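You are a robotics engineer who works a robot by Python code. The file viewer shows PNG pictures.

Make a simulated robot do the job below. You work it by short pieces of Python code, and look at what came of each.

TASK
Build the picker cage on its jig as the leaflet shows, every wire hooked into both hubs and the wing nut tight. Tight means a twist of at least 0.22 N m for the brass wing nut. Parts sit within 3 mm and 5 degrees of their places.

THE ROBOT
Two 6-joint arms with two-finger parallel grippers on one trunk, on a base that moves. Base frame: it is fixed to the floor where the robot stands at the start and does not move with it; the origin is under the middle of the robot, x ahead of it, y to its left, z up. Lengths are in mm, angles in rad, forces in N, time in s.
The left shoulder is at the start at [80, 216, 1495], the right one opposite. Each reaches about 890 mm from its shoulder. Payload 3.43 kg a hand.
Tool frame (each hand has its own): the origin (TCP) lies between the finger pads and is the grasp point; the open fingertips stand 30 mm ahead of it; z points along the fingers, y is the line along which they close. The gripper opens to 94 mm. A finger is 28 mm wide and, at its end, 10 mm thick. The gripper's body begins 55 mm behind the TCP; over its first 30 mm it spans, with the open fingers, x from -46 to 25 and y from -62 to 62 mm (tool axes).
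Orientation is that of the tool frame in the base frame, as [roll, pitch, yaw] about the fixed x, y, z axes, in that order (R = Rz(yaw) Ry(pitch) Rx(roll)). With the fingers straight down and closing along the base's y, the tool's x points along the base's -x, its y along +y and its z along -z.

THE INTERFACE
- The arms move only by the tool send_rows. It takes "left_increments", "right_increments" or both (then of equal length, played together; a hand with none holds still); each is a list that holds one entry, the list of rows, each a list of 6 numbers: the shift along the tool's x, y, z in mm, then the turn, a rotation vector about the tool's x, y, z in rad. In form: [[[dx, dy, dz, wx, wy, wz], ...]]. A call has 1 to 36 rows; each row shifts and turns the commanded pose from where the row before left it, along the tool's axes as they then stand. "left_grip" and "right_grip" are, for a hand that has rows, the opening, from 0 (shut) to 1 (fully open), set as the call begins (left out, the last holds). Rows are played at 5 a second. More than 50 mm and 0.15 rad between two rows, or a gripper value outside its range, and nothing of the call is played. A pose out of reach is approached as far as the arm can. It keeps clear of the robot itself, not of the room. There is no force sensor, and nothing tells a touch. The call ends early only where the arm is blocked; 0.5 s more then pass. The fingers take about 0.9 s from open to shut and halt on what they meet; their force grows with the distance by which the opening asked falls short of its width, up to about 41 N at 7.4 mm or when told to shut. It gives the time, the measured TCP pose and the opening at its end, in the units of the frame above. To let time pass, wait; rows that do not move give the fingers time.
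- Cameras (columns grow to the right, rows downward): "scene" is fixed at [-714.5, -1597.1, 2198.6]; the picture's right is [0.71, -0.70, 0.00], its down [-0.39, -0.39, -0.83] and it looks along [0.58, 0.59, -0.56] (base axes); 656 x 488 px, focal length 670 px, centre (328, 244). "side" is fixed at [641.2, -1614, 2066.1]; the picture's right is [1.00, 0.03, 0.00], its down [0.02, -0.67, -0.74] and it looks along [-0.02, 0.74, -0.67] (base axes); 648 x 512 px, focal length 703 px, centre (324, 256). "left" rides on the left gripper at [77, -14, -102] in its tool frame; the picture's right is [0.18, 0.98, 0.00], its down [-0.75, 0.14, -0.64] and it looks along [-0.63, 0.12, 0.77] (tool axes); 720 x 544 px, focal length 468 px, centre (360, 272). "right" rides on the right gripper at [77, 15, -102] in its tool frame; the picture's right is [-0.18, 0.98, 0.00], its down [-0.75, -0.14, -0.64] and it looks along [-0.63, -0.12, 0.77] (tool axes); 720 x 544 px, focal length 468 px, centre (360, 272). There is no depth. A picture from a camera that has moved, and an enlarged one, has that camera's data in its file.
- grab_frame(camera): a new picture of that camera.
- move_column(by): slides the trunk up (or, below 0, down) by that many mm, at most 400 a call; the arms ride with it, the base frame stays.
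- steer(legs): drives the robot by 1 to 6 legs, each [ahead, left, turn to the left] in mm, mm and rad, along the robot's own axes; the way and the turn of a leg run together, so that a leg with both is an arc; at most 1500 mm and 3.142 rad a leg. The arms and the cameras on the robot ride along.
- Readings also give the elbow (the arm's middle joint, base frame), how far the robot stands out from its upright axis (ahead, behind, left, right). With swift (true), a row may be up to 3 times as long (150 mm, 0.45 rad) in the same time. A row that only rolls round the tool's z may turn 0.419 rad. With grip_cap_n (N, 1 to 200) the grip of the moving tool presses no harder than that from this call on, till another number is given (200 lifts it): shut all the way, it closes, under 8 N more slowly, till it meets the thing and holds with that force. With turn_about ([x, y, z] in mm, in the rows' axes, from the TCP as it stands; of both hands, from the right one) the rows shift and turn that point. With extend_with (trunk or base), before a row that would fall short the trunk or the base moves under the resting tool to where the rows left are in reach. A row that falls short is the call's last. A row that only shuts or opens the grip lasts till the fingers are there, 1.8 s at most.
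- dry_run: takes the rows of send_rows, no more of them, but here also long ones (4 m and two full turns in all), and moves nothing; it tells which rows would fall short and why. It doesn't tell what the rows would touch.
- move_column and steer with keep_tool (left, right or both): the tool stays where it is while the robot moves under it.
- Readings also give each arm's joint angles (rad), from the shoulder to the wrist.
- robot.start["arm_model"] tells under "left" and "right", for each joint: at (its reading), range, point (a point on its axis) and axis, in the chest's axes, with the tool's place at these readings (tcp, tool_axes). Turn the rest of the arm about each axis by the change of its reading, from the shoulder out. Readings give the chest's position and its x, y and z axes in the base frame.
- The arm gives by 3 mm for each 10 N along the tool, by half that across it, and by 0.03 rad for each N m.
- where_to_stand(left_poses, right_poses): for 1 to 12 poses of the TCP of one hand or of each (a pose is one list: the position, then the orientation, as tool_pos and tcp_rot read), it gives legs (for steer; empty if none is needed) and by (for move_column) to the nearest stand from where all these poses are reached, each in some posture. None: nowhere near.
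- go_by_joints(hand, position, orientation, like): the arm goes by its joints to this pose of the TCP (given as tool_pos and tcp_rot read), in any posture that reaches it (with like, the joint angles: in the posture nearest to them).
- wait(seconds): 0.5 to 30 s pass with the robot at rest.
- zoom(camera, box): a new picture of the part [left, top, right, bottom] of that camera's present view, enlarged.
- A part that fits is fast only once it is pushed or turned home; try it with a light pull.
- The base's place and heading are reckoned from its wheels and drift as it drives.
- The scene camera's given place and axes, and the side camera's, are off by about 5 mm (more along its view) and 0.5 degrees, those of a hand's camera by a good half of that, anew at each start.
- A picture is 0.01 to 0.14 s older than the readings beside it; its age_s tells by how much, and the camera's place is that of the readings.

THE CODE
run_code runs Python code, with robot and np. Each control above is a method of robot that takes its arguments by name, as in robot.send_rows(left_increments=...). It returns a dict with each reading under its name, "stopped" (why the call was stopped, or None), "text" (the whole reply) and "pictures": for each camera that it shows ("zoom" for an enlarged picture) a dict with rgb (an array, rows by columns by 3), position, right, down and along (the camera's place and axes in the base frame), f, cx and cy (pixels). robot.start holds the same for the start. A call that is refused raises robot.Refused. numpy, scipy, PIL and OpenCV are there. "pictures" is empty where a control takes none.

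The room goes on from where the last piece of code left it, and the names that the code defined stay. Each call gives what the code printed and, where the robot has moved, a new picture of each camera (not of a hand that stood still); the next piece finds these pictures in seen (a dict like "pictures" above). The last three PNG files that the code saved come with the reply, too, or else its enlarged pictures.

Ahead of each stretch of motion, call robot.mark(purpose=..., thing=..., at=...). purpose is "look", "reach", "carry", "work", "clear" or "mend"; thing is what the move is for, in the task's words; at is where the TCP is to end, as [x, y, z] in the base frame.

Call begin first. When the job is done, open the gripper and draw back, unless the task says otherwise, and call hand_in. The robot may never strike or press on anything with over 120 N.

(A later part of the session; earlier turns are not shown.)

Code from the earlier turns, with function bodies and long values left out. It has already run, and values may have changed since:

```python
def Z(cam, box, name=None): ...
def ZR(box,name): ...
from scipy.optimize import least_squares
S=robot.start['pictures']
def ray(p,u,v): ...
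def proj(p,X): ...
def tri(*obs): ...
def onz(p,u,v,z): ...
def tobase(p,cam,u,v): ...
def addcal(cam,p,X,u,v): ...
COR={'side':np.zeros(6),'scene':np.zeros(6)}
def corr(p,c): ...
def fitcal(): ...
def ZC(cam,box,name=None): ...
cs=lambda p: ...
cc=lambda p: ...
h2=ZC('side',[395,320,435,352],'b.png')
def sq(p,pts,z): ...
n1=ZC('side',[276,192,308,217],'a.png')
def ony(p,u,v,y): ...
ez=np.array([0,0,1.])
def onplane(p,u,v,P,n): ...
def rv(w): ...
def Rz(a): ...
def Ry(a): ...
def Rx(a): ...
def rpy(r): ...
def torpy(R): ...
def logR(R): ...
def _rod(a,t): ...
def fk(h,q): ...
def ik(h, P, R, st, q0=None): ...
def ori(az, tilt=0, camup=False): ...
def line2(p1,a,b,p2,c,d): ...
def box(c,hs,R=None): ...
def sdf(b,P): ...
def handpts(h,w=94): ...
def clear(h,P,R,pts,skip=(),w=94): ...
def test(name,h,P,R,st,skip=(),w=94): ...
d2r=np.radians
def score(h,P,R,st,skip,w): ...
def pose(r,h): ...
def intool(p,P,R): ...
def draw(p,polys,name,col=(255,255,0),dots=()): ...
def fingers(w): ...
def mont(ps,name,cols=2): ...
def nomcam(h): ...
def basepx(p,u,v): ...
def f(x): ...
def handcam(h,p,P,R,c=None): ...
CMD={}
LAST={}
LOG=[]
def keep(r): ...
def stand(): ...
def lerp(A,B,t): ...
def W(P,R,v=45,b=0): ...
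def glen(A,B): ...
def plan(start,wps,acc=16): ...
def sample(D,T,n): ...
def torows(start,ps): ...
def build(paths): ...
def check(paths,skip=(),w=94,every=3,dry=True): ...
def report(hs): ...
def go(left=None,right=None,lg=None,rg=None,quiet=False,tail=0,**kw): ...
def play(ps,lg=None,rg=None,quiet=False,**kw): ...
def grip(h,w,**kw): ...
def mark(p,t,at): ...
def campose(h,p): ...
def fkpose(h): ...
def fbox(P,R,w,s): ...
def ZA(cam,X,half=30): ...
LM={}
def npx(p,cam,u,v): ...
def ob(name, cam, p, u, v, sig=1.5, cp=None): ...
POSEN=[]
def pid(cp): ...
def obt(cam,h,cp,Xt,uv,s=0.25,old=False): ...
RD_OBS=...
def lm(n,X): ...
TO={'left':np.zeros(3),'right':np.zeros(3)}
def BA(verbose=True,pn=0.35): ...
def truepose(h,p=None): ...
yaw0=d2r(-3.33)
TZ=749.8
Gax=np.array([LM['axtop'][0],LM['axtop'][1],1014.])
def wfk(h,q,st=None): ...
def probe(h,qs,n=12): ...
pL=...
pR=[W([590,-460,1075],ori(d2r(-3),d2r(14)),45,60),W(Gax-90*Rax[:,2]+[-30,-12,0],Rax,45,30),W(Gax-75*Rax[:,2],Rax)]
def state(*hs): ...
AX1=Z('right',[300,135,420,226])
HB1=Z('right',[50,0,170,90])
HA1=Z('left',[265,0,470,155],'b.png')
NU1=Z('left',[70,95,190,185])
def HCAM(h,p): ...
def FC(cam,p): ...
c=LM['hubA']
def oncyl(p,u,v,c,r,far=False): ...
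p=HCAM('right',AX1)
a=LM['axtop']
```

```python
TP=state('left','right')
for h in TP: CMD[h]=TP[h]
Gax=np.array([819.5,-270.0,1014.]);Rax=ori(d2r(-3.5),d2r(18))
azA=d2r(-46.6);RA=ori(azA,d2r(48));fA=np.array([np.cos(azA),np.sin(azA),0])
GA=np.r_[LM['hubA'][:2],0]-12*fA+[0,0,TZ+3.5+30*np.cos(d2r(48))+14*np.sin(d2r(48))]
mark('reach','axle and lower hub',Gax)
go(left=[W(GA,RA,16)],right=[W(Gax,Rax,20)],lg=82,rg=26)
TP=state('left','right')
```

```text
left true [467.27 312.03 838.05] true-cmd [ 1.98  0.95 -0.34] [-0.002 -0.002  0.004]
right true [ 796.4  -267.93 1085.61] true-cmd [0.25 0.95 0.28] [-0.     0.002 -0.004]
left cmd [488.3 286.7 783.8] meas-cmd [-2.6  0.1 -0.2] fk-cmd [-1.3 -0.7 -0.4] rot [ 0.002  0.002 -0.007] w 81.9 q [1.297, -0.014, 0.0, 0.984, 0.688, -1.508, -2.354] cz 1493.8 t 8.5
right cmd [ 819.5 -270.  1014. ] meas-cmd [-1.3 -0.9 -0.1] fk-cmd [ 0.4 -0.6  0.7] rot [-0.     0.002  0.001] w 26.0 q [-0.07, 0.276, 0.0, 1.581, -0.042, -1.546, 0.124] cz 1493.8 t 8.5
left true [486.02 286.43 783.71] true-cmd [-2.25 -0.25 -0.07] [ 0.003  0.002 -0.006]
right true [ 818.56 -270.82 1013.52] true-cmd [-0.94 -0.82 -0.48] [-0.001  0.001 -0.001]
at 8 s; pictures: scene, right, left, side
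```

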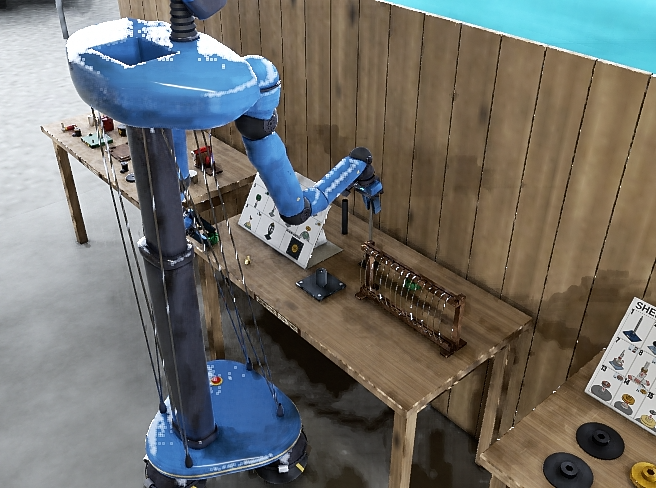

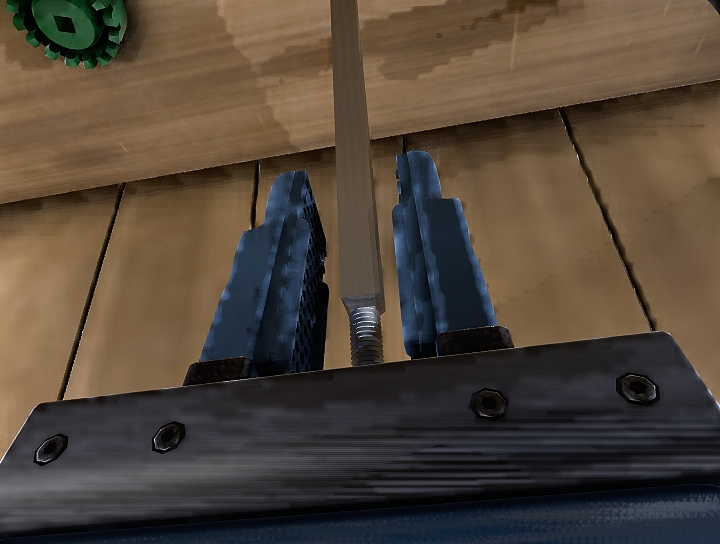

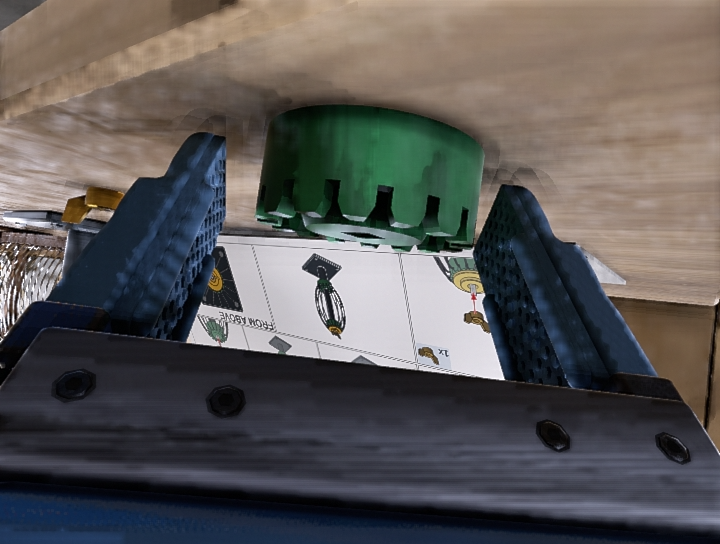

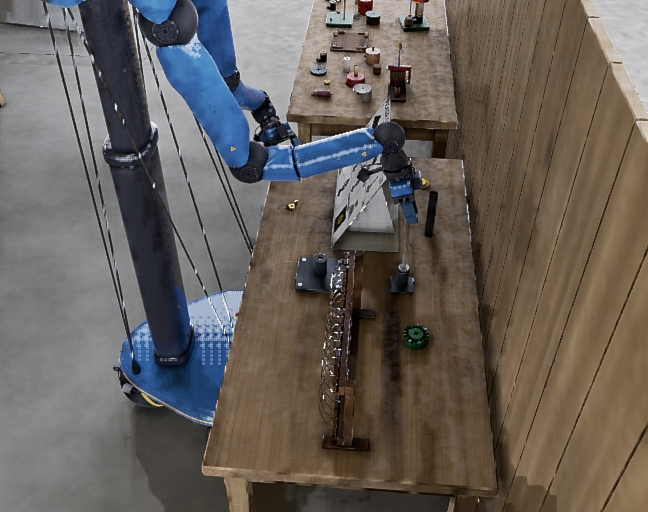

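```python
def mul(A,B): return (A[0]+A[1]@B[0],A[1]@B[1])
def inv(A): return (-A[1].T@A[0],A[1].T)
HIST={h:[] for h in('left','right')}
for h in HIST:
    ro=[o for o in RD_OBS if o[0]==h];lg_=[l for l in LOG if l[0]==h];tp=lambda cp:(cp[0]+cp[1]@TO[h],cp[1])
    CMD[h]=mul(lg_[0][1],mul(inv(tp(ro[-2][1])),CMD[h]))
    HIST[h]=[[tp(ro[1][1]),ro[1][1]],[lg_[0][1],ro[-2][1]],[CMD[h],ro[-1][1]]]
    for (c,cp),l in zip(HIST[h][1:],lg_):
        t=tp(cp);qc=ik(h,*c,l[4],l[3])[0];qt=ik(h,*t,l[4],l[3])[0]
        print(h,np.round(t[0]-c[0],2),np.round(logR(t[1]@c[1].T),4),'q true-cmd',np.round(qt-qc,4)*1000,'q read-cmd',np.round(l[3]-qc,4)*1000)
del RD_OBS[4:6]
HB2=Z('right',[0,0,130,98]);AX2=Z('right',[305,275,425,366]);HA2=Z('left',[245,85,495,274]);mont([HB2,AX2,HA2],'a.png')
```

```text
left [ 1.98  0.95 -0.34] [-0.002 -0.002  0.004] q true-cmd [-4.   4.1  0.  -6.9  5.3  4.8  4.5] q read-cmd [-5.   3.8  0.  -9.   5.6  6.   3.1]
left [-0.1   0.67 -0.32] [ 0.001  0.001 -0.002] q true-cmd [-0.   2.8  0.  -3.9 -1.8  0.5 -1.9] q read-cmd [-3.9  3.8  0.  -6.7  0.1  3.   1.4]
right [0.25 0.95 0.28] [-0.     0.002 -0.004] q true-cmd [-2.7  2.2  0.  -1.9 -2.  -2.4  5.9] q read-cmd [-2.8  2.8  0.  -3.  -3.2 -0.4  6.4]
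right [-0.83  0.04 -0.24] [-0.001  0.003 -0.005] q true-cmd [-1.2 -0.7  0.   0.7 -2.7 -3.1  6.1] q read-cmd [-2.   3.4  0.  -1.5 -3.8 -4.6  5.4]
at 8 s; pictures: a.png
```

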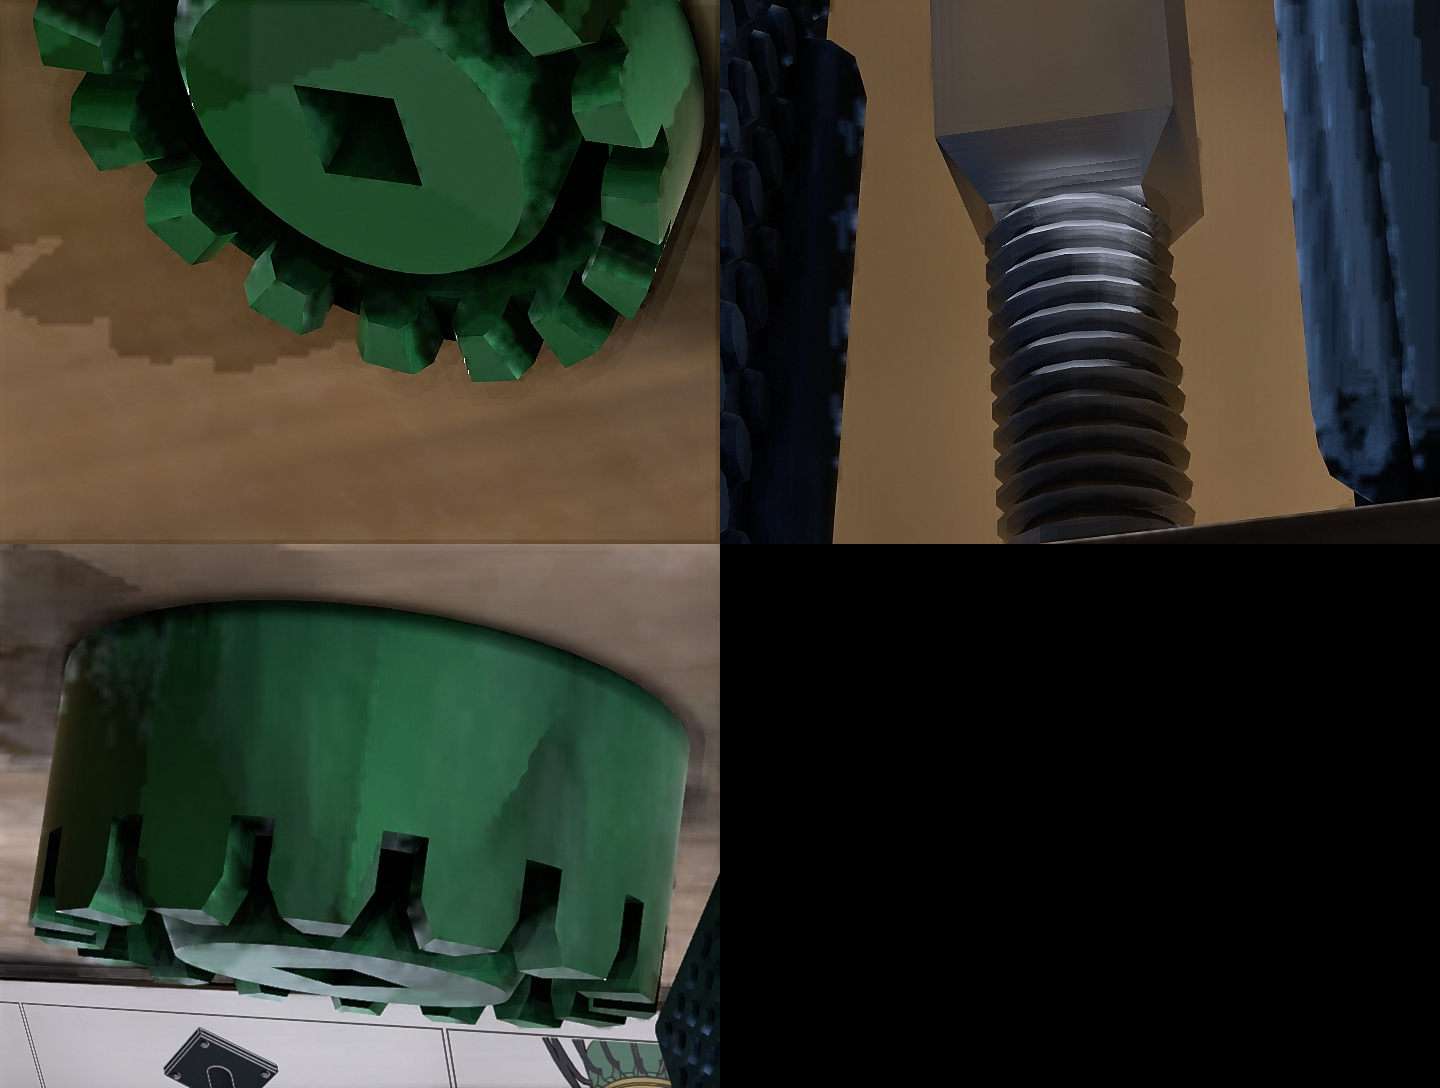

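```python
st0=(227.3,-81.2,0.0,1494.2)
for l in LOG: print(l[0],np.round(l[4],4))
def cands(h,i):
    l=[l for l in LOG if l[0]==h][i];c,cp=HIST[h][i+1]
    return dict(cam=(cp[0]+cp[1]@TO[h],cp[1]),fk=wfk(h,l[3],st0),cmd=c,read=l[2])
for k in('cam','fk','cmd','read'):
    a=handcam('right',AX1,*cands('right',0)[k]);b=handcam('right',AX2,*cands('right',1)[k]);a2=handcam('right',HB1,*cands('right',0)[k]);b2=handcam('right',HB2,*cands('right',1)[k])
    print(k,'R',[np.round(onz(a,*u,1028)-onz(b,*v,1028),2)[:2].tolist() for u,v in(((264,146),(216,136)),((424,120),(453,105)),((448,232),(484,215)))],np.round(onz(a2,414,55,775.8)-onz(b2,422,186,775.8),2),np.round(onz(b,216,136,1028),2))
    a=handcam('left',HA1,*cands('left',0)[k]);b=handcam('left',HA2,*cands('left',1)[k])
    for u,v in(((383,107),(383,831-544)),((283,98),(274,817-544)),((551,163),(562,868-544))):
        X,e=tri((a,*u),(b,*v));print('    L',np.round(X,2),e,np.linalg.norm(X[:2]-LM['hubA'][:2]).round(2))
```

```text
left [ 229.1    -81.3     -0.002 1493.8  ]
right [ 229.1    -81.3     -0.002 1493.8  ]
left [ 229.     -81.4     -0.002 1493.8  ]
right [ 229.     -81.4     -0.002 1493.8  ]
cam R [[0.6, 0.22], [0.63, 0.32], [0.52, 0.36]] [0.18 0.4  0.  ] [ 813.38 -274.86 1028.  ]
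    L [473.17 299.86 767.66] [0.13, 0.13] 32.01
    L [468.22 292.32 767.47] [0.23, 0.23] 31.73
    L [487.65 308.13 767.36] [0.03, 0.03] 31.44
fk R [[-2.53, 0.28], [-2.48, 0.14], [-2.83, 0.17]] [-1.23  0.78  0.  ] [ 816.04 -274.24 1028.  ]
    L [470.21 300.71 768.19] [0.25, 0.25] 34.78
    L [465.44 293.15 767.96] [0.18, 0.18] 34.59
    L [484.43 308.94 767.92] [0.31, 0.31] 33.25
cmd R [[-0.95, -0.43], [-0.92, -0.38], [-1.13, -0.35]] [-1.38 -0.44  0.  ] [ 814.58 -275.04 1028.  ]
    L [470.04 300.88 768.95] [0.58, 0.58] 35.02
    L [465.41 293.32 768.66] [0.56, 0.56] 34.7
    L [484.05 309.04 768.73] [0.55, 0.55] 33.49
read R [[0.27, 0.36], [0.28, 0.39], [0.11, 0.42]] [0.65 0.34 0.  ] [ 813.7  -275.13 1028.  ]
    L [471.12 300.79 768.06] [0.55, 0.55] 34.15
    L [466.52 293.09 767.73] [0.44, 0.44] 33.6
    L [484.92 309.23 767.96] [0.63, 0.63] 33.35
at 8 s; pictures: none, as the robot has not moved
```

```python
ERR={}
def state(*hs,quiet=False):
    out={}
    for h in hs:
        p=robot.grab_frame(camera=h)['pictures'][h];cp=campose(h,p)
        if not any(o[0]==h and np.allclose(o[1][0],cp[0],atol=.01) for o in RD_OBS): RD_OBS.append((h,cp,pose(LAST,h)[0]));HIST[h].append([CMD[h],cp])
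        P=cp[0]+cp[1]@TO[h];out[h]=(P,cp[1]);ERR[h]=(P-CMD[h][0],logR(cp[1]@CMD[h][1].T));TP[h]=out[h]
        if not quiet: print(h,'true',np.round(P,2),'true-cmd',np.round(ERR[h][0],2),np.round(ERR[h][1],4))
    return out
def C(h,P,R,v=45,b=0,k=1.): return W(np.array(P,float)-k*ERR[h][0],rv(-k*ERR[h][1])@R,v,b)
lm('hubB',[842,-458,776]);ob('hubB','right',HB2,358,135);ob('hubB','side',h2,341.5,213.3,3)
BA(False);print(LM['hubB'],sq(HCAM('right',HB2),[(293,84),(393,98),(422,186),(326,172)],LM['hubB'][2]))
state('left','right')
mark('reach','axle and lower hub',Gax)
play({'left':[C('left',GA,RA)[:2]]*5,'right':[C('right',Gax,Rax)[:2]]*5},lg=0,rg=0)
state('left','right');
```

```text
[ 840.202 -460.376  775.388] (array([ 839.815, -460.307,  775.388]), np.float64(-24.231806249733285), np.float64(10.58032175238658))
left true [485.96 286.49 783.64] true-cmd [-0.16  0.73 -0.39] [ 0.001  0.001 -0.002]
right true [ 818.51 -270.78 1013.52] true-cmd [-0.88  0.07 -0.24] [-0.001  0.003 -0.005]
left cmd [488.4 286.  784.2] meas-cmd [ 1.6 -0.3 -0.3] fk-cmd [ 2.1  1.2 -0.6] rot [-0.001  0.001  0.001] w 63.5 q [1.29, -0.009, 0.0, 0.976, 0.7, -1.501, -2.347] cz 1493.8 t 9.8
right cmd [ 820.4 -270.1 1014.2] meas-cmd [0.5 0.7 0.8] fk-cmd [0.4 0.6 0.1] rot [-0.002  0.006  0.003] w 10.4 q [-0.07, 0.279, 0.0, 1.576, -0.038, -1.545, 0.117] cz 1493.8 t 9.8
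left true [489.67 286.44 784.48] true-cmd [1.24 0.49 0.31] [-0.002 -0.     0.001]
right true [ 820.06 -270.02 1014.37] true-cmd [-0.32  0.06  0.12] [-0.001  0.004  0.002]
at 10 s; pictures: scene, right, left, side
```

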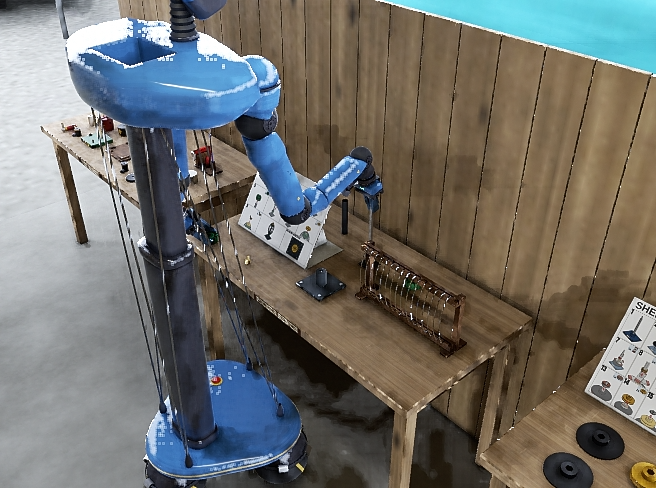

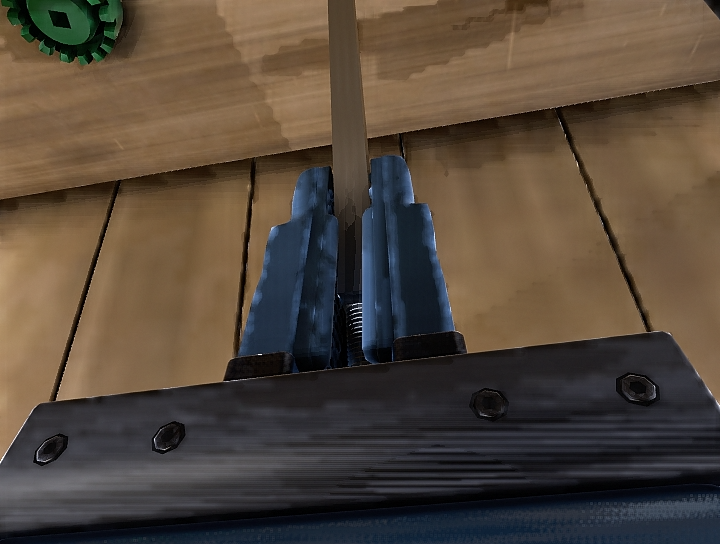

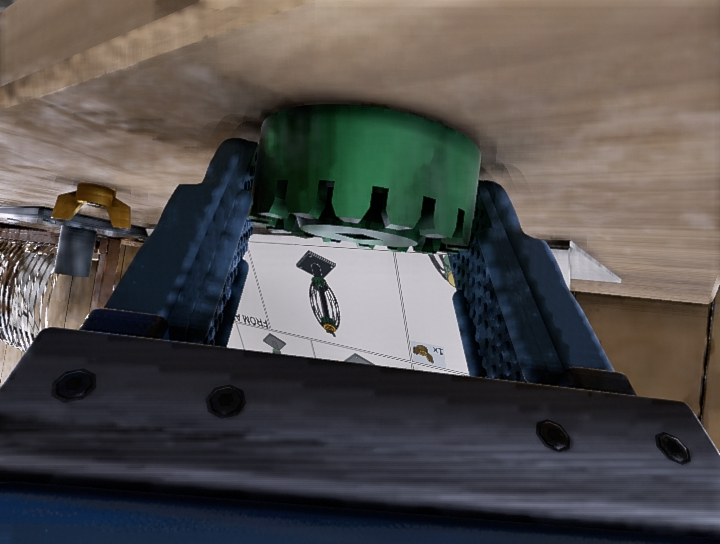

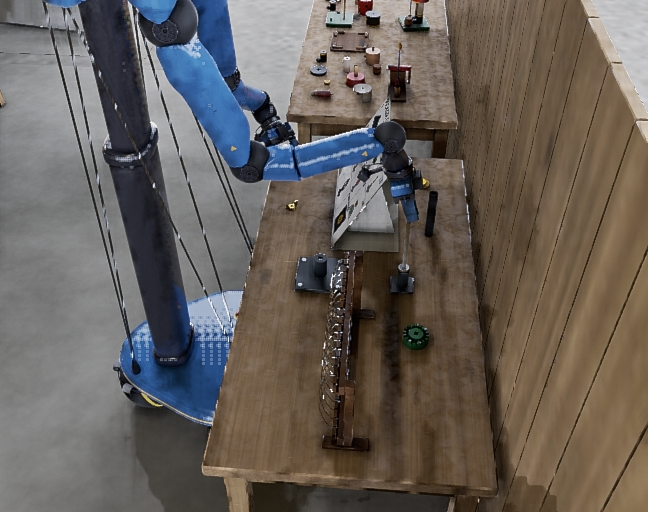

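```python
HA3=Z('left',[245,85,495,274]);HA3p=TP['left'];AXg=TP['right']
J=LM['jig'].copy()
Rj=Rz(yaw0-d2r(-3.5))@Rax
P0,R0=CMD['right']
pR=[W(P0+[0,0,30],R0,10),W(P0+[0,0,92],R0,20,18),W([J[0]+25,J[1]-4,1100],Rj,40,25),W([J[0]+.6,J[1],1088],Rj,15)]
RA2=ori(azA+yaw0-d2r(-1.6),d2r(48))
P0,R0=CMD['left']
pL=[W(P0+[10,8,70],R0,25,45),W([625,200,935],RA,45,90),W([620,40,955],RA2,45,60),W([565,-65,950],RA2,45)]
check({'right':pR,'left':pL},skip=('axle','cage','axle0'),every=3,w={'left':64,'right':10})
print(proj(handcam('left',dict(f=468,cx=360,cy=272),pL[-1][0],RA2),[J,J+[0,0,20]]))
```

```text
rows 15
  right 0 [ 820. -270. 1022.] [-0.07  0.28  0.    1.6  -0.04 -1.56  0.12] [('leaf', 98), ('rack', 137)]
  right 3 [ 820. -270. 1048.] [-0.07  0.3   0.    1.66 -0.04 -1.64  0.11] [('leaf', 113), ('rack', 153)]
  right 6 [ 817. -270. 1100.] [-0.07  0.34  0.    1.77 -0.04 -1.79  0.11] [('leaf', 138), ('rack', 175)]
  right 9 [ 724. -255. 1103.] [-0.13  0.11  0.    2.1  -0.06 -1.9   0.16] [('leaf', 129), ('rack', 147)]
  right 12 [ 628. -240. 1098.] [-0.23 -0.13  0.    2.35 -0.09 -1.92  0.24] [('rack', 155), ('leaf', 165)]
  right 14 [ 602. -236. 1088.] [-0.28 -0.22  0.    2.4  -0.11 -1.88  0.28] [('rack', 157), ('wires', 172)]
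right worst (98, 'leaf', 0) margin 0.08 err 0.0 dq 0.11
  left 0 [490. 287. 796.] [ 1.29 -0.04  0.    1.06  0.7  -1.54 -2.31] [('table', 15), ('leaf', 107)]
  left 3 [525. 274. 871.] [ 1.16 -0.16  0.    1.45  0.76 -1.66 -2.04] [('table', 90), ('leaf', 111)]
  left 6 [606. 196. 926.] [ 0.73 -0.25  0.    1.71  0.84 -1.48 -1.64] [('leaf', 65), ('prop', 93)]
  left 9 [620.  75. 950.] [ 0.25 -0.38  0.    1.89  0.79 -1.18 -1.28] [('leaf', 59), ('prop', 73)]
  left 12 [579. -37. 951.] [-0.33 -0.48  0.    1.95  0.54 -0.78 -0.76] [('leaf', 89), ('prop', 107)]
  left 14 [565. -65. 950.] [-0.5  -0.48  0.    1.95  0.39 -0.7  -0.54] [('leaf', 100), ('prop', 120)]
left worst (15, 'table', 0) margin 0.34 err 0.0 dq 0.20
every row is in reach
[[214.014  27.35 ]
 [208.858  60.374]]
at 10 s; pictures: scene, side, 113_zoom.png
```

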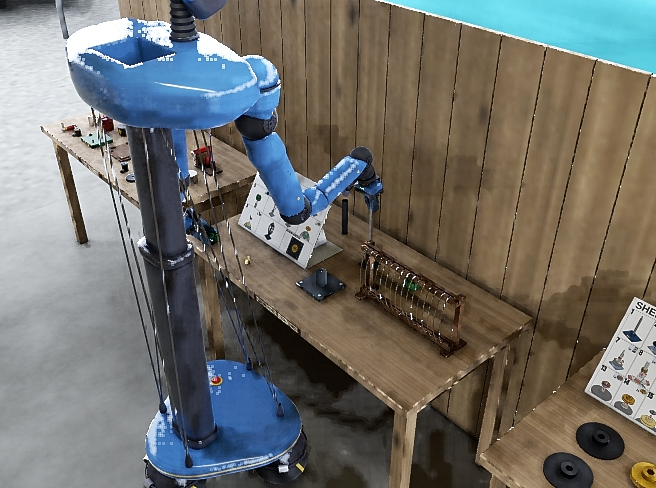

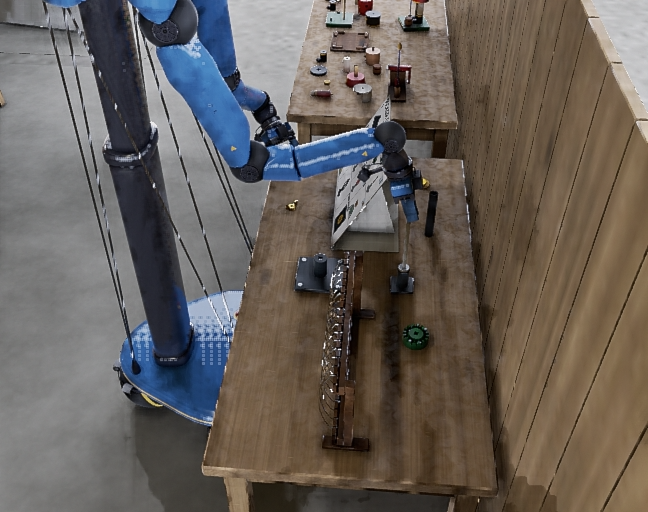

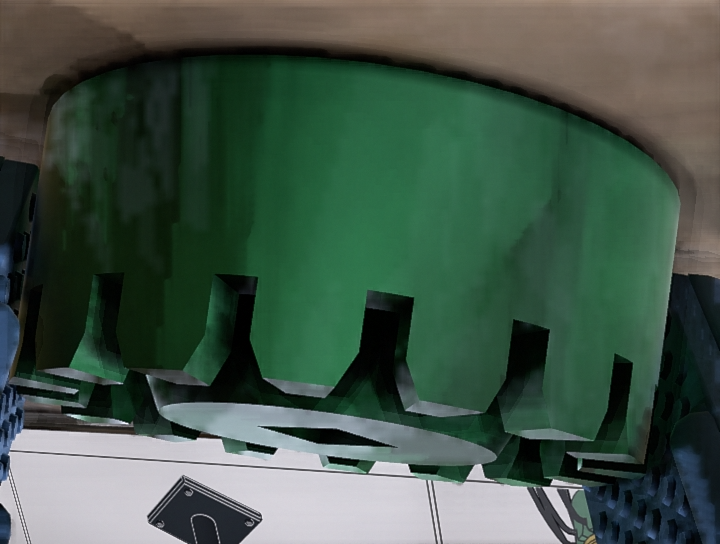

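```python
P0,R0=CMD['right']
pR=[W(P0+[0,0,25],R0,10),W(P0+[0,0,70],R0,20),W(P0+[0,0,92],R0,9,10),W([J[0]+25,J[1]-4,1100],Rj,40,25),W([J[0]+.6,J[1],1088],Rj,15)]
P0,R0=CMD['left']
pL=[W(P0+[14,12,70],R0,25,45),W([635,215,935],ori(d2r(-52),d2r(48)),45,90),W([630,45,955],RA2,45,60),W([565,-65,945],RA2,45)]
check({'right':pR,'left':pL},skip=('axle','cage','axle0'),every=0,w={'left':64,'right':10})
mark('carry','axle',pR[-1][0])
go(left=pL,right=pR);state('left','right');
```

```text
rows 15
right worst (98, 'leaf', 0) margin 0.08 err 0.0 dq 0.12
left worst (15, 'table', 0) margin 0.34 err 0.0 dq 0.20
every row is in reach
left cmd [565. -65. 945.] meas-cmd [ 0.8 -0.1  0.1] fk-cmd [ 1.5 -0.7  0.2] rot [-0.003  0.     0.   ] w 63.5 q [-0.499, -0.476, 0.0, 1.932, 0.41, -0.688, -0.557] cz 1493.8 t 13.5
right cmd [ 601.8 -235.9 1088. ] meas-cmd [-0.3  1.2  2. ] fk-cmd [ 0.4 -0.8  1.8] rot [-0.001  0.003  0.005] w 10.5 q [-0.272, -0.215, 0.0, 2.4, -0.105, -1.887, 0.276] cz 1493.8 t 13.5
left true [565.19 -66.25 945.84] true-cmd [ 0.19 -1.25  0.84] [-0.004  0.001 -0.001]
right true [ 601.14 -236.8  1089.66] true-cmd [-0.64 -0.88  1.66] [-0.001  0.002  0.004]
at 13 s; pictures: scene, right, left, side
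```

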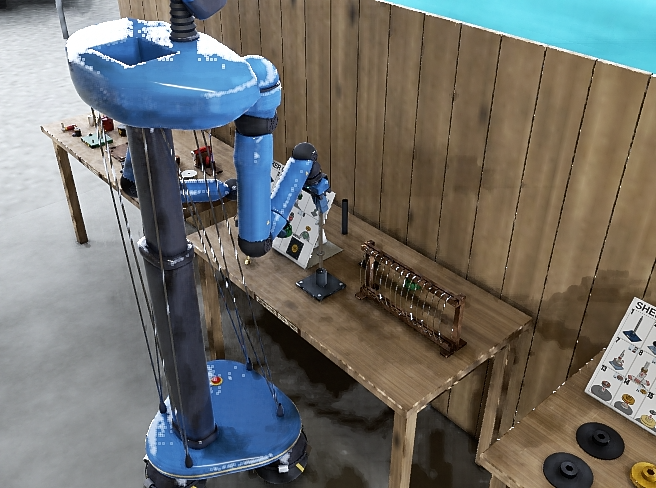

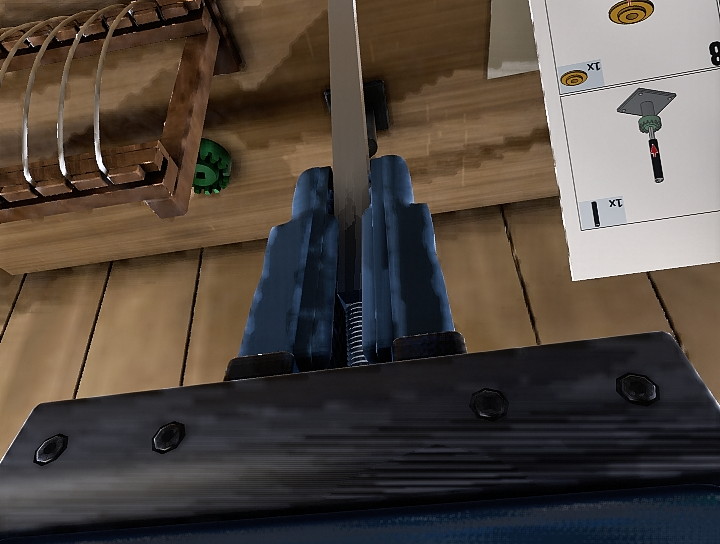

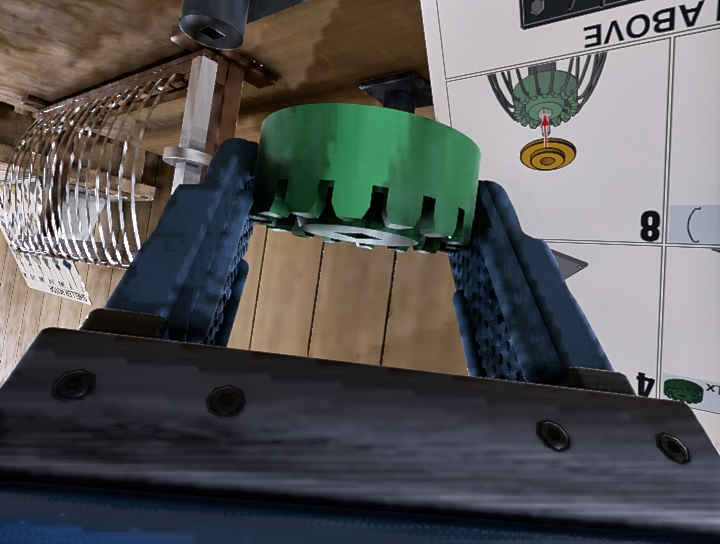

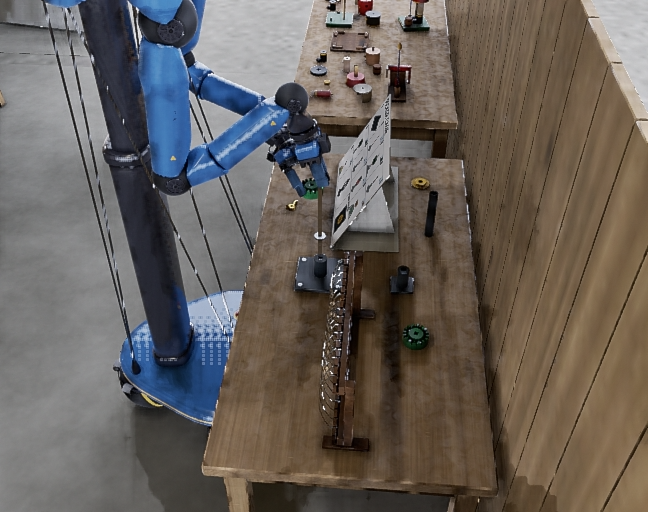

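```python
s1=ZA('side',J+[0,0,30],27);s2=ZA('scene',J+[0,0,30],27);s3=Z('left',[150,0,270,90]);s4=Z('left',[130,110,250,200])
mont([s1,s2,s3,s4],'a.png')
RK2=Z('right',[0,0,270,230],'b.png')
```

```text
at 13 s; pictures: a.png, b.png
```

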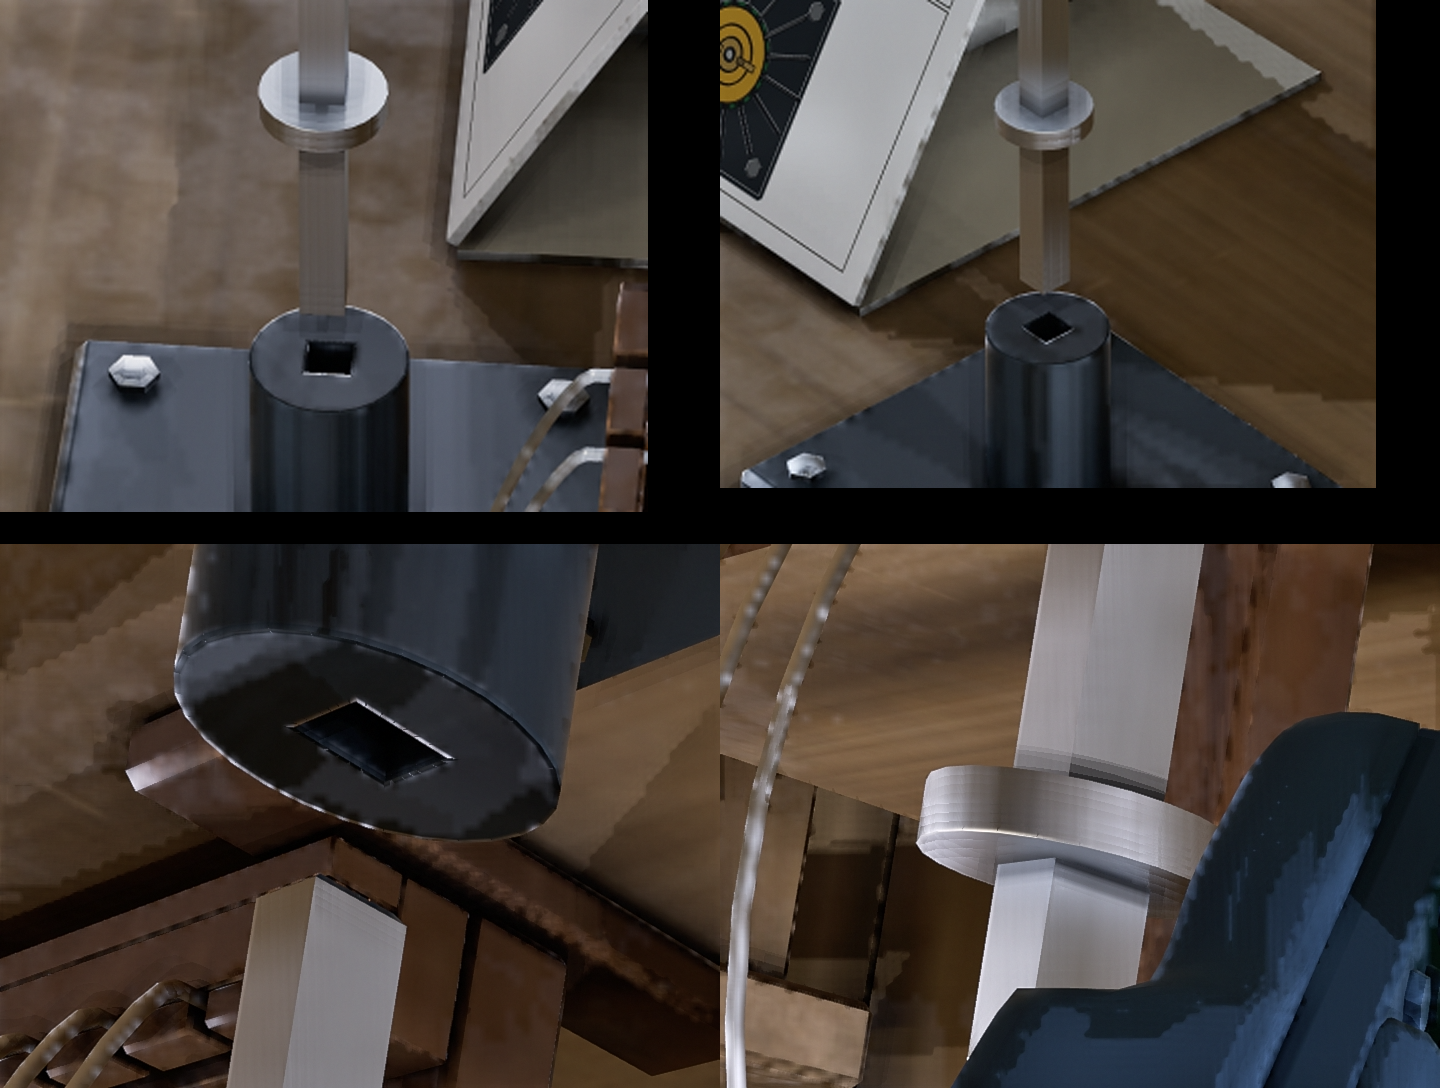

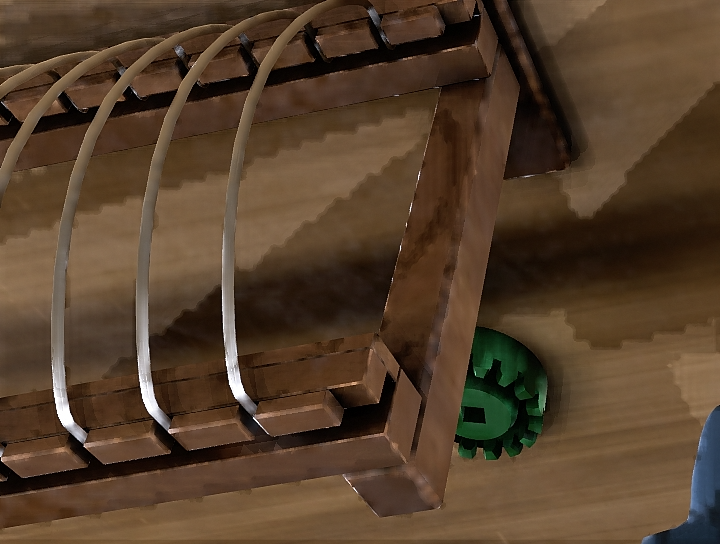

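```python
def fitsq(obs,x0,side):
    # obs: (camera,(sx,sy),u,v)
    def f(x): return np.concatenate([proj(p,x[:3]+Rz(x[3])@[s[0]*side/2,s[1]*side/2,0])-[u,v] for p,s,u,v in obs])
    r=least_squares(f,np.r_[x0,yaw0],x_scale=[1,1,1,.1]);return r.x[:3],np.degrees(r.x[3]),np.round(r.fun,1)
ob('jig','left',s3,372.2,199.3,1);ob('jig','side',s1,329,358.3,1);ob('jig','scene',s2,327.8,326.3,1);BA()
J=LM['jig'].copy()
c1_,c2_,c3_=FC('side',s1),FC('scene',s2),HCAM('left',s3)
print(fitsq([(c1_,(-1,1),305,341),(c1_,(1,1),355,342),(c1_,(1,-1),353,376),(c1_,(-1,-1),303,374),(c2_,(1,1),328,311),(c2_,(1,-1),354,326),(c2_,(-1,-1),327,342),(c2_,(-1,1),302,326),(c3_,(-1,1),359,156),(c3_,(1,1),455,215),(c3_,(1,-1),388,244),(c3_,(-1,-1),287,182)],J,11.))
stub=fitsq([(c1_,(-1,-1),301,315),(c1_,(1,-1),346,316),(c2_,(1,-1),350,278),(c2_,(-1,-1),323,291),(c2_,(-1,1),300,279),(c3_,(-1,1),317,330),(c3_,(1,1),406,381),(c3_,(-1,-1),256,353)],J+[0,0,15],10.);print(stub)
state('right');print('collar',tri((c1_,323.5,91),(c2_,324,104)))
```

```text
cost 25.4 drift [-0.903 -0.526  0.001] TO {'left': array([ 0.468,  0.19 , -1.494]), 'right': array([-0.097,  1.032, -0.575])} HC {'right': array([ 1.369,  0.416,  1.082, -0.   , -0.001, -0.002]), 'left': array([ 0.227, -0.254,  1.244, -0.001,  0.004,  0.   ])} pe 0.3393269778916434
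jig [ 600.78 -236.5   817.39]; b1 [ 548.01 -283.1   763.94]; b2 [ 647.35 -288.94  764.73]; b3 [ 554.   -182.61  764.04]; axtop [ 819.36 -269.86 1050.32]; sptop [909.7  -53.97 899.94]; cap [905.54 193.74 760.55]; hubA [496.03 278.79 775.9 ]; nut [506.48  57.04 762.38]; hubB [ 840.09 -460.13  775.38]; 
big []
(array([ 600.62 , -236.579,  817.376]), np.float64(-3.1787051859376914), array([ 0.3, -0.4, -0.6,  1.1, -2.5,  0.1, -1.9, -0.4,  1.4,  0.4,  0.5,  2.3, -1.3,  1.3, -1.5,  0.4, -1.7,  0.2, -0.5,  1.4,  0.2, -2.1,  4.3,
        2.1]))
(array([ 599.367, -236.721,  834.724]), np.float64(-1.6625711775343421), array([-3. , -0.3, -2.8,  0.2, -1. ,  2.8,  0.3,  3.8, -0.3,  0.9, -1.3,  1.4,  1.4, -0.1,  2.8,  1.2]))
right true [ 601.18 -236.5  1089.72] true-cmd [-0.6  -0.58  1.72] [-0.001  0.002  0.004]
collar (array([ 599.919, -237.018,  895.855]), [0.16, 0.16])
at 13 s; pictures: none, as the robot has not moved
```

```python
J=np.array([600.68,-236.55,817.4])
P,R=TP['right'];tip=stub[0];top=np.array([P[0]-0.55,P[1],P[2]]);a=(top-tip)/np.linalg.norm(top-tip)
Rfix=rv(np.cross(a,ez));Rax2=Rz(-0.002)@Rfix@R;tip_t=R.T@(tip-P);print(logR(Rfix),tip_t)
def axpose(tipw): return np.array(tipw)-Rax2@tip_t,Rax2
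mark('carry','axle',axpose(J+[0,0,-55])[0])
go(right=[C('right',*axpose(J+[0,0,2.2]),6)]);state('right')
def axlook():
    global s1,s2,s3
    s1=ZA('side',J+[0,0,5],14);s2=ZA('scene',J+[0,0,5],14);s3=Z('left',[150,0,270,90]);mont([s1,s2,s3],'a.png')
    P,R=TP['right'];print('tip by hand',P+R@tip_t-J)
axlook()
```

```text
[ 0.001 -0.005  0.   ] [ 80.143  -0.036 242.082]
right cmd [ 601.8 -236.  1072.9] meas-cmd [ 0.4 -0.2  1.3] fk-cmd [ 1.2 -0.3  0.9] rot [ 0.003  0.003 -0.001] w 10.5 q [-0.272, -0.239, 0.0, 2.363, -0.101, -1.822, 0.293] cz 1493.8 t 14.5
right true [ 601.84 -235.62 1072.75] true-cmd [ 0.02  0.35 -0.13] [ 0.001  0.004 -0.001]
tip by hand [0.047 1.457 0.347]
at 14 s; pictures: scene, right, side, a.png
```

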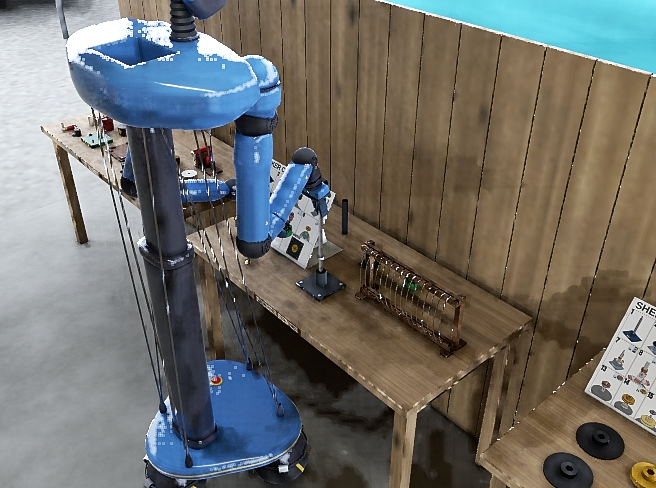

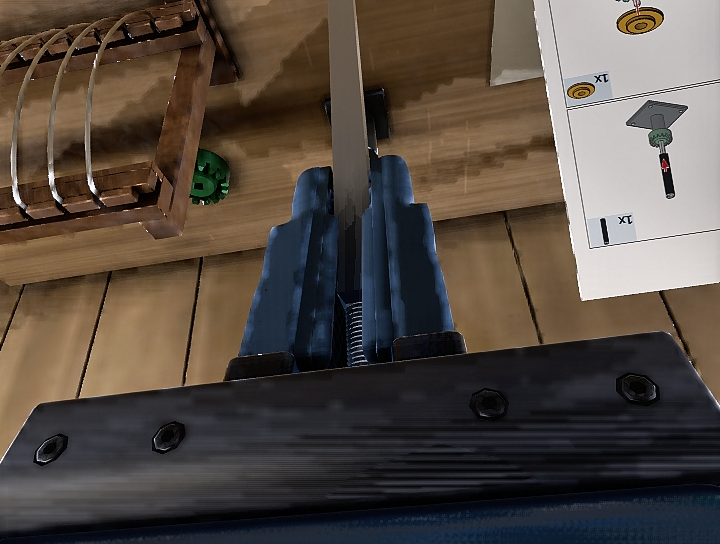

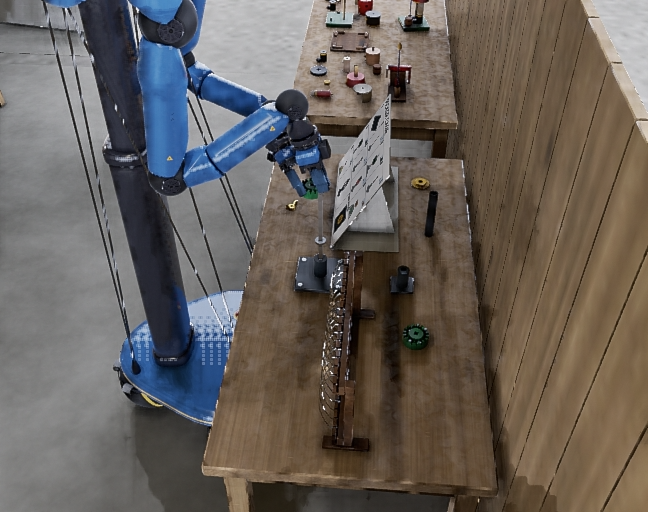

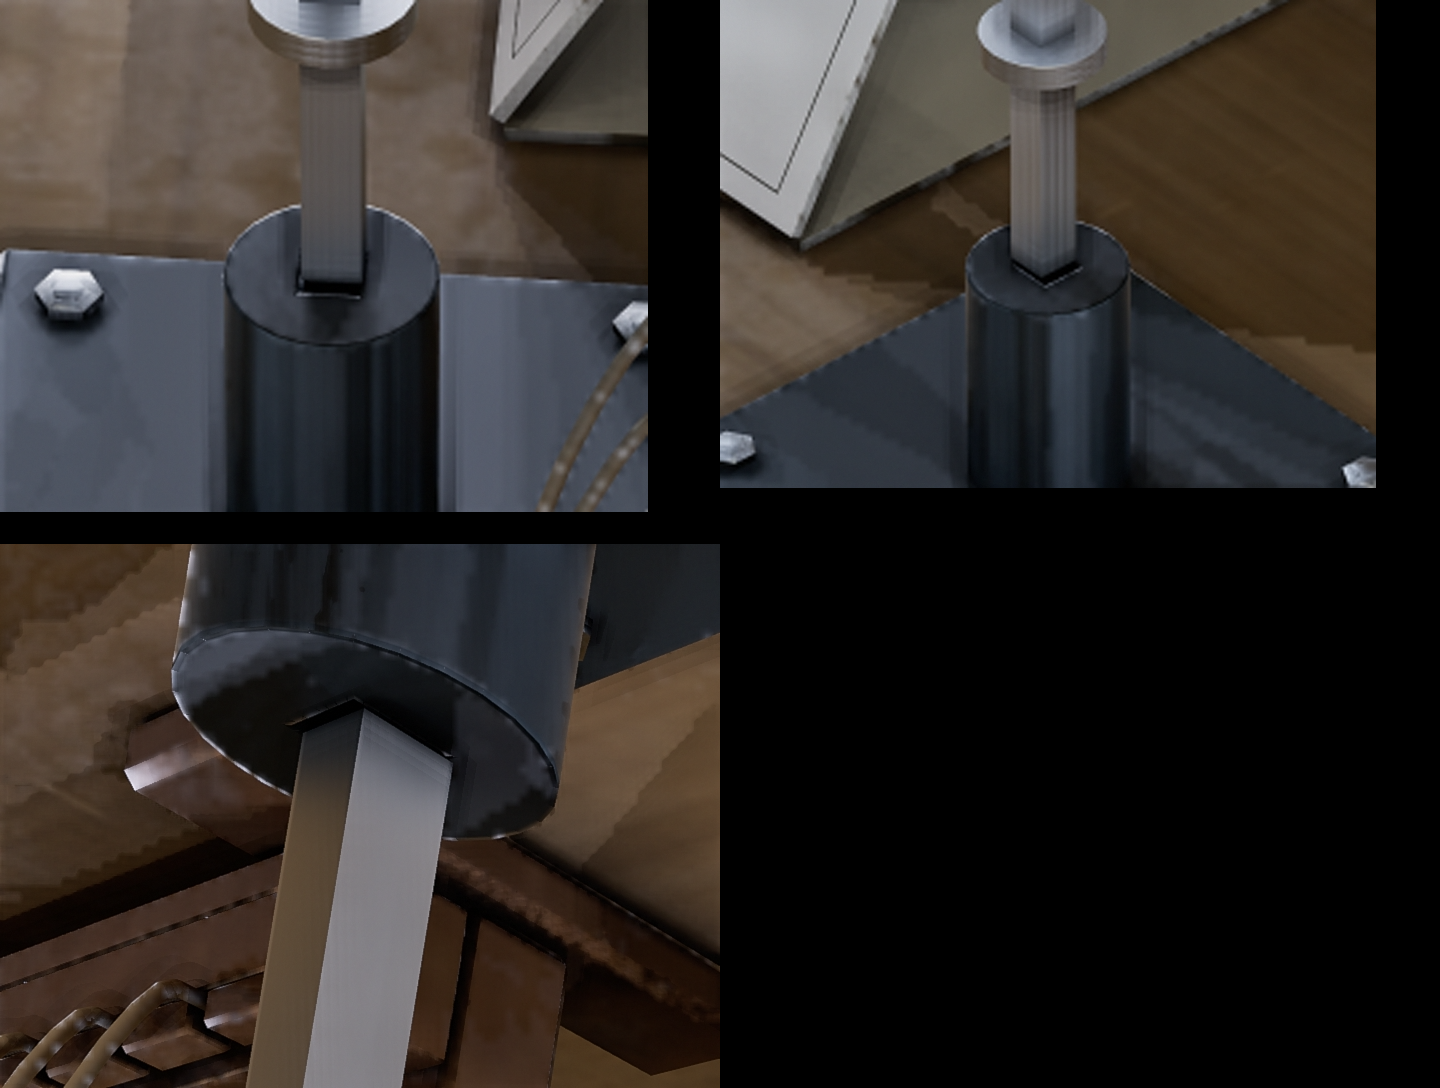

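```python
c1_,c2_,c3_=FC('side',s1),FC('scene',s2),HCAM('left',s3)
print(fitsq([(c1_,(1,-1),361,296),(c1_,(-1,-1),296,293),(c2_,(1,-1),362,266),(c2_,(-1,-1),327,287),(c3_,(-1,1),357,155),(c3_,(1,1),453,214),(c3_,(-1,-1),286,181)],J,11.))
stub=fitsq([(c1_,(-1,-1),303,280),(c1_,(1,-1),363,282),(c2_,(1,-1),356,259),(c2_,(-1,-1),324,277),(c2_,(-1,1),291,260),(c3_,(-1,1),363,163),(c3_,(1,1),453,219),(c3_,(-1,-1),303,189)],J,10.);print(stub)
print(campose('left',s3)[0]-POSEN[-1][0])
```

```text
(array([ 600.691, -236.581,  817.444]), np.float64(-3.402018506428071), array([-1.1,  1.2, -2.4,  0.6,  1.2,  0.7, -1.9, -0.5, -1.3, -0.6, -0.3,  0.7,  3.4,  1.1]))
(array([ 600.884, -235.058,  818.374]), np.float64(-0.6469558982799911), array([-3.3,  2.4, -2.9,  1.8, -0.2, -0. , -1.4,  0.8,  0. , -1.6, -0.6,  0.9,  0.6, -1.5,  3.2,  2.6]))
[0.267 0.066 0.278]
at 14 s; pictures: none, as the robot has not moved
```

```python
a1=Z('right',[290,0,410,90]);a2=Z('right',[290,130,410,220]);a3=Z('right',[290,270,410,360]);a4=Z('left',[140,100,260,190])
def br(p,g=0.6): return (255*(p['rgb']/255.)**g).astype(np.uint8)
mont([br(a1),br(a2),br(a3),a4],'a.png')
```

```text
at 14 s; pictures: a.png
```

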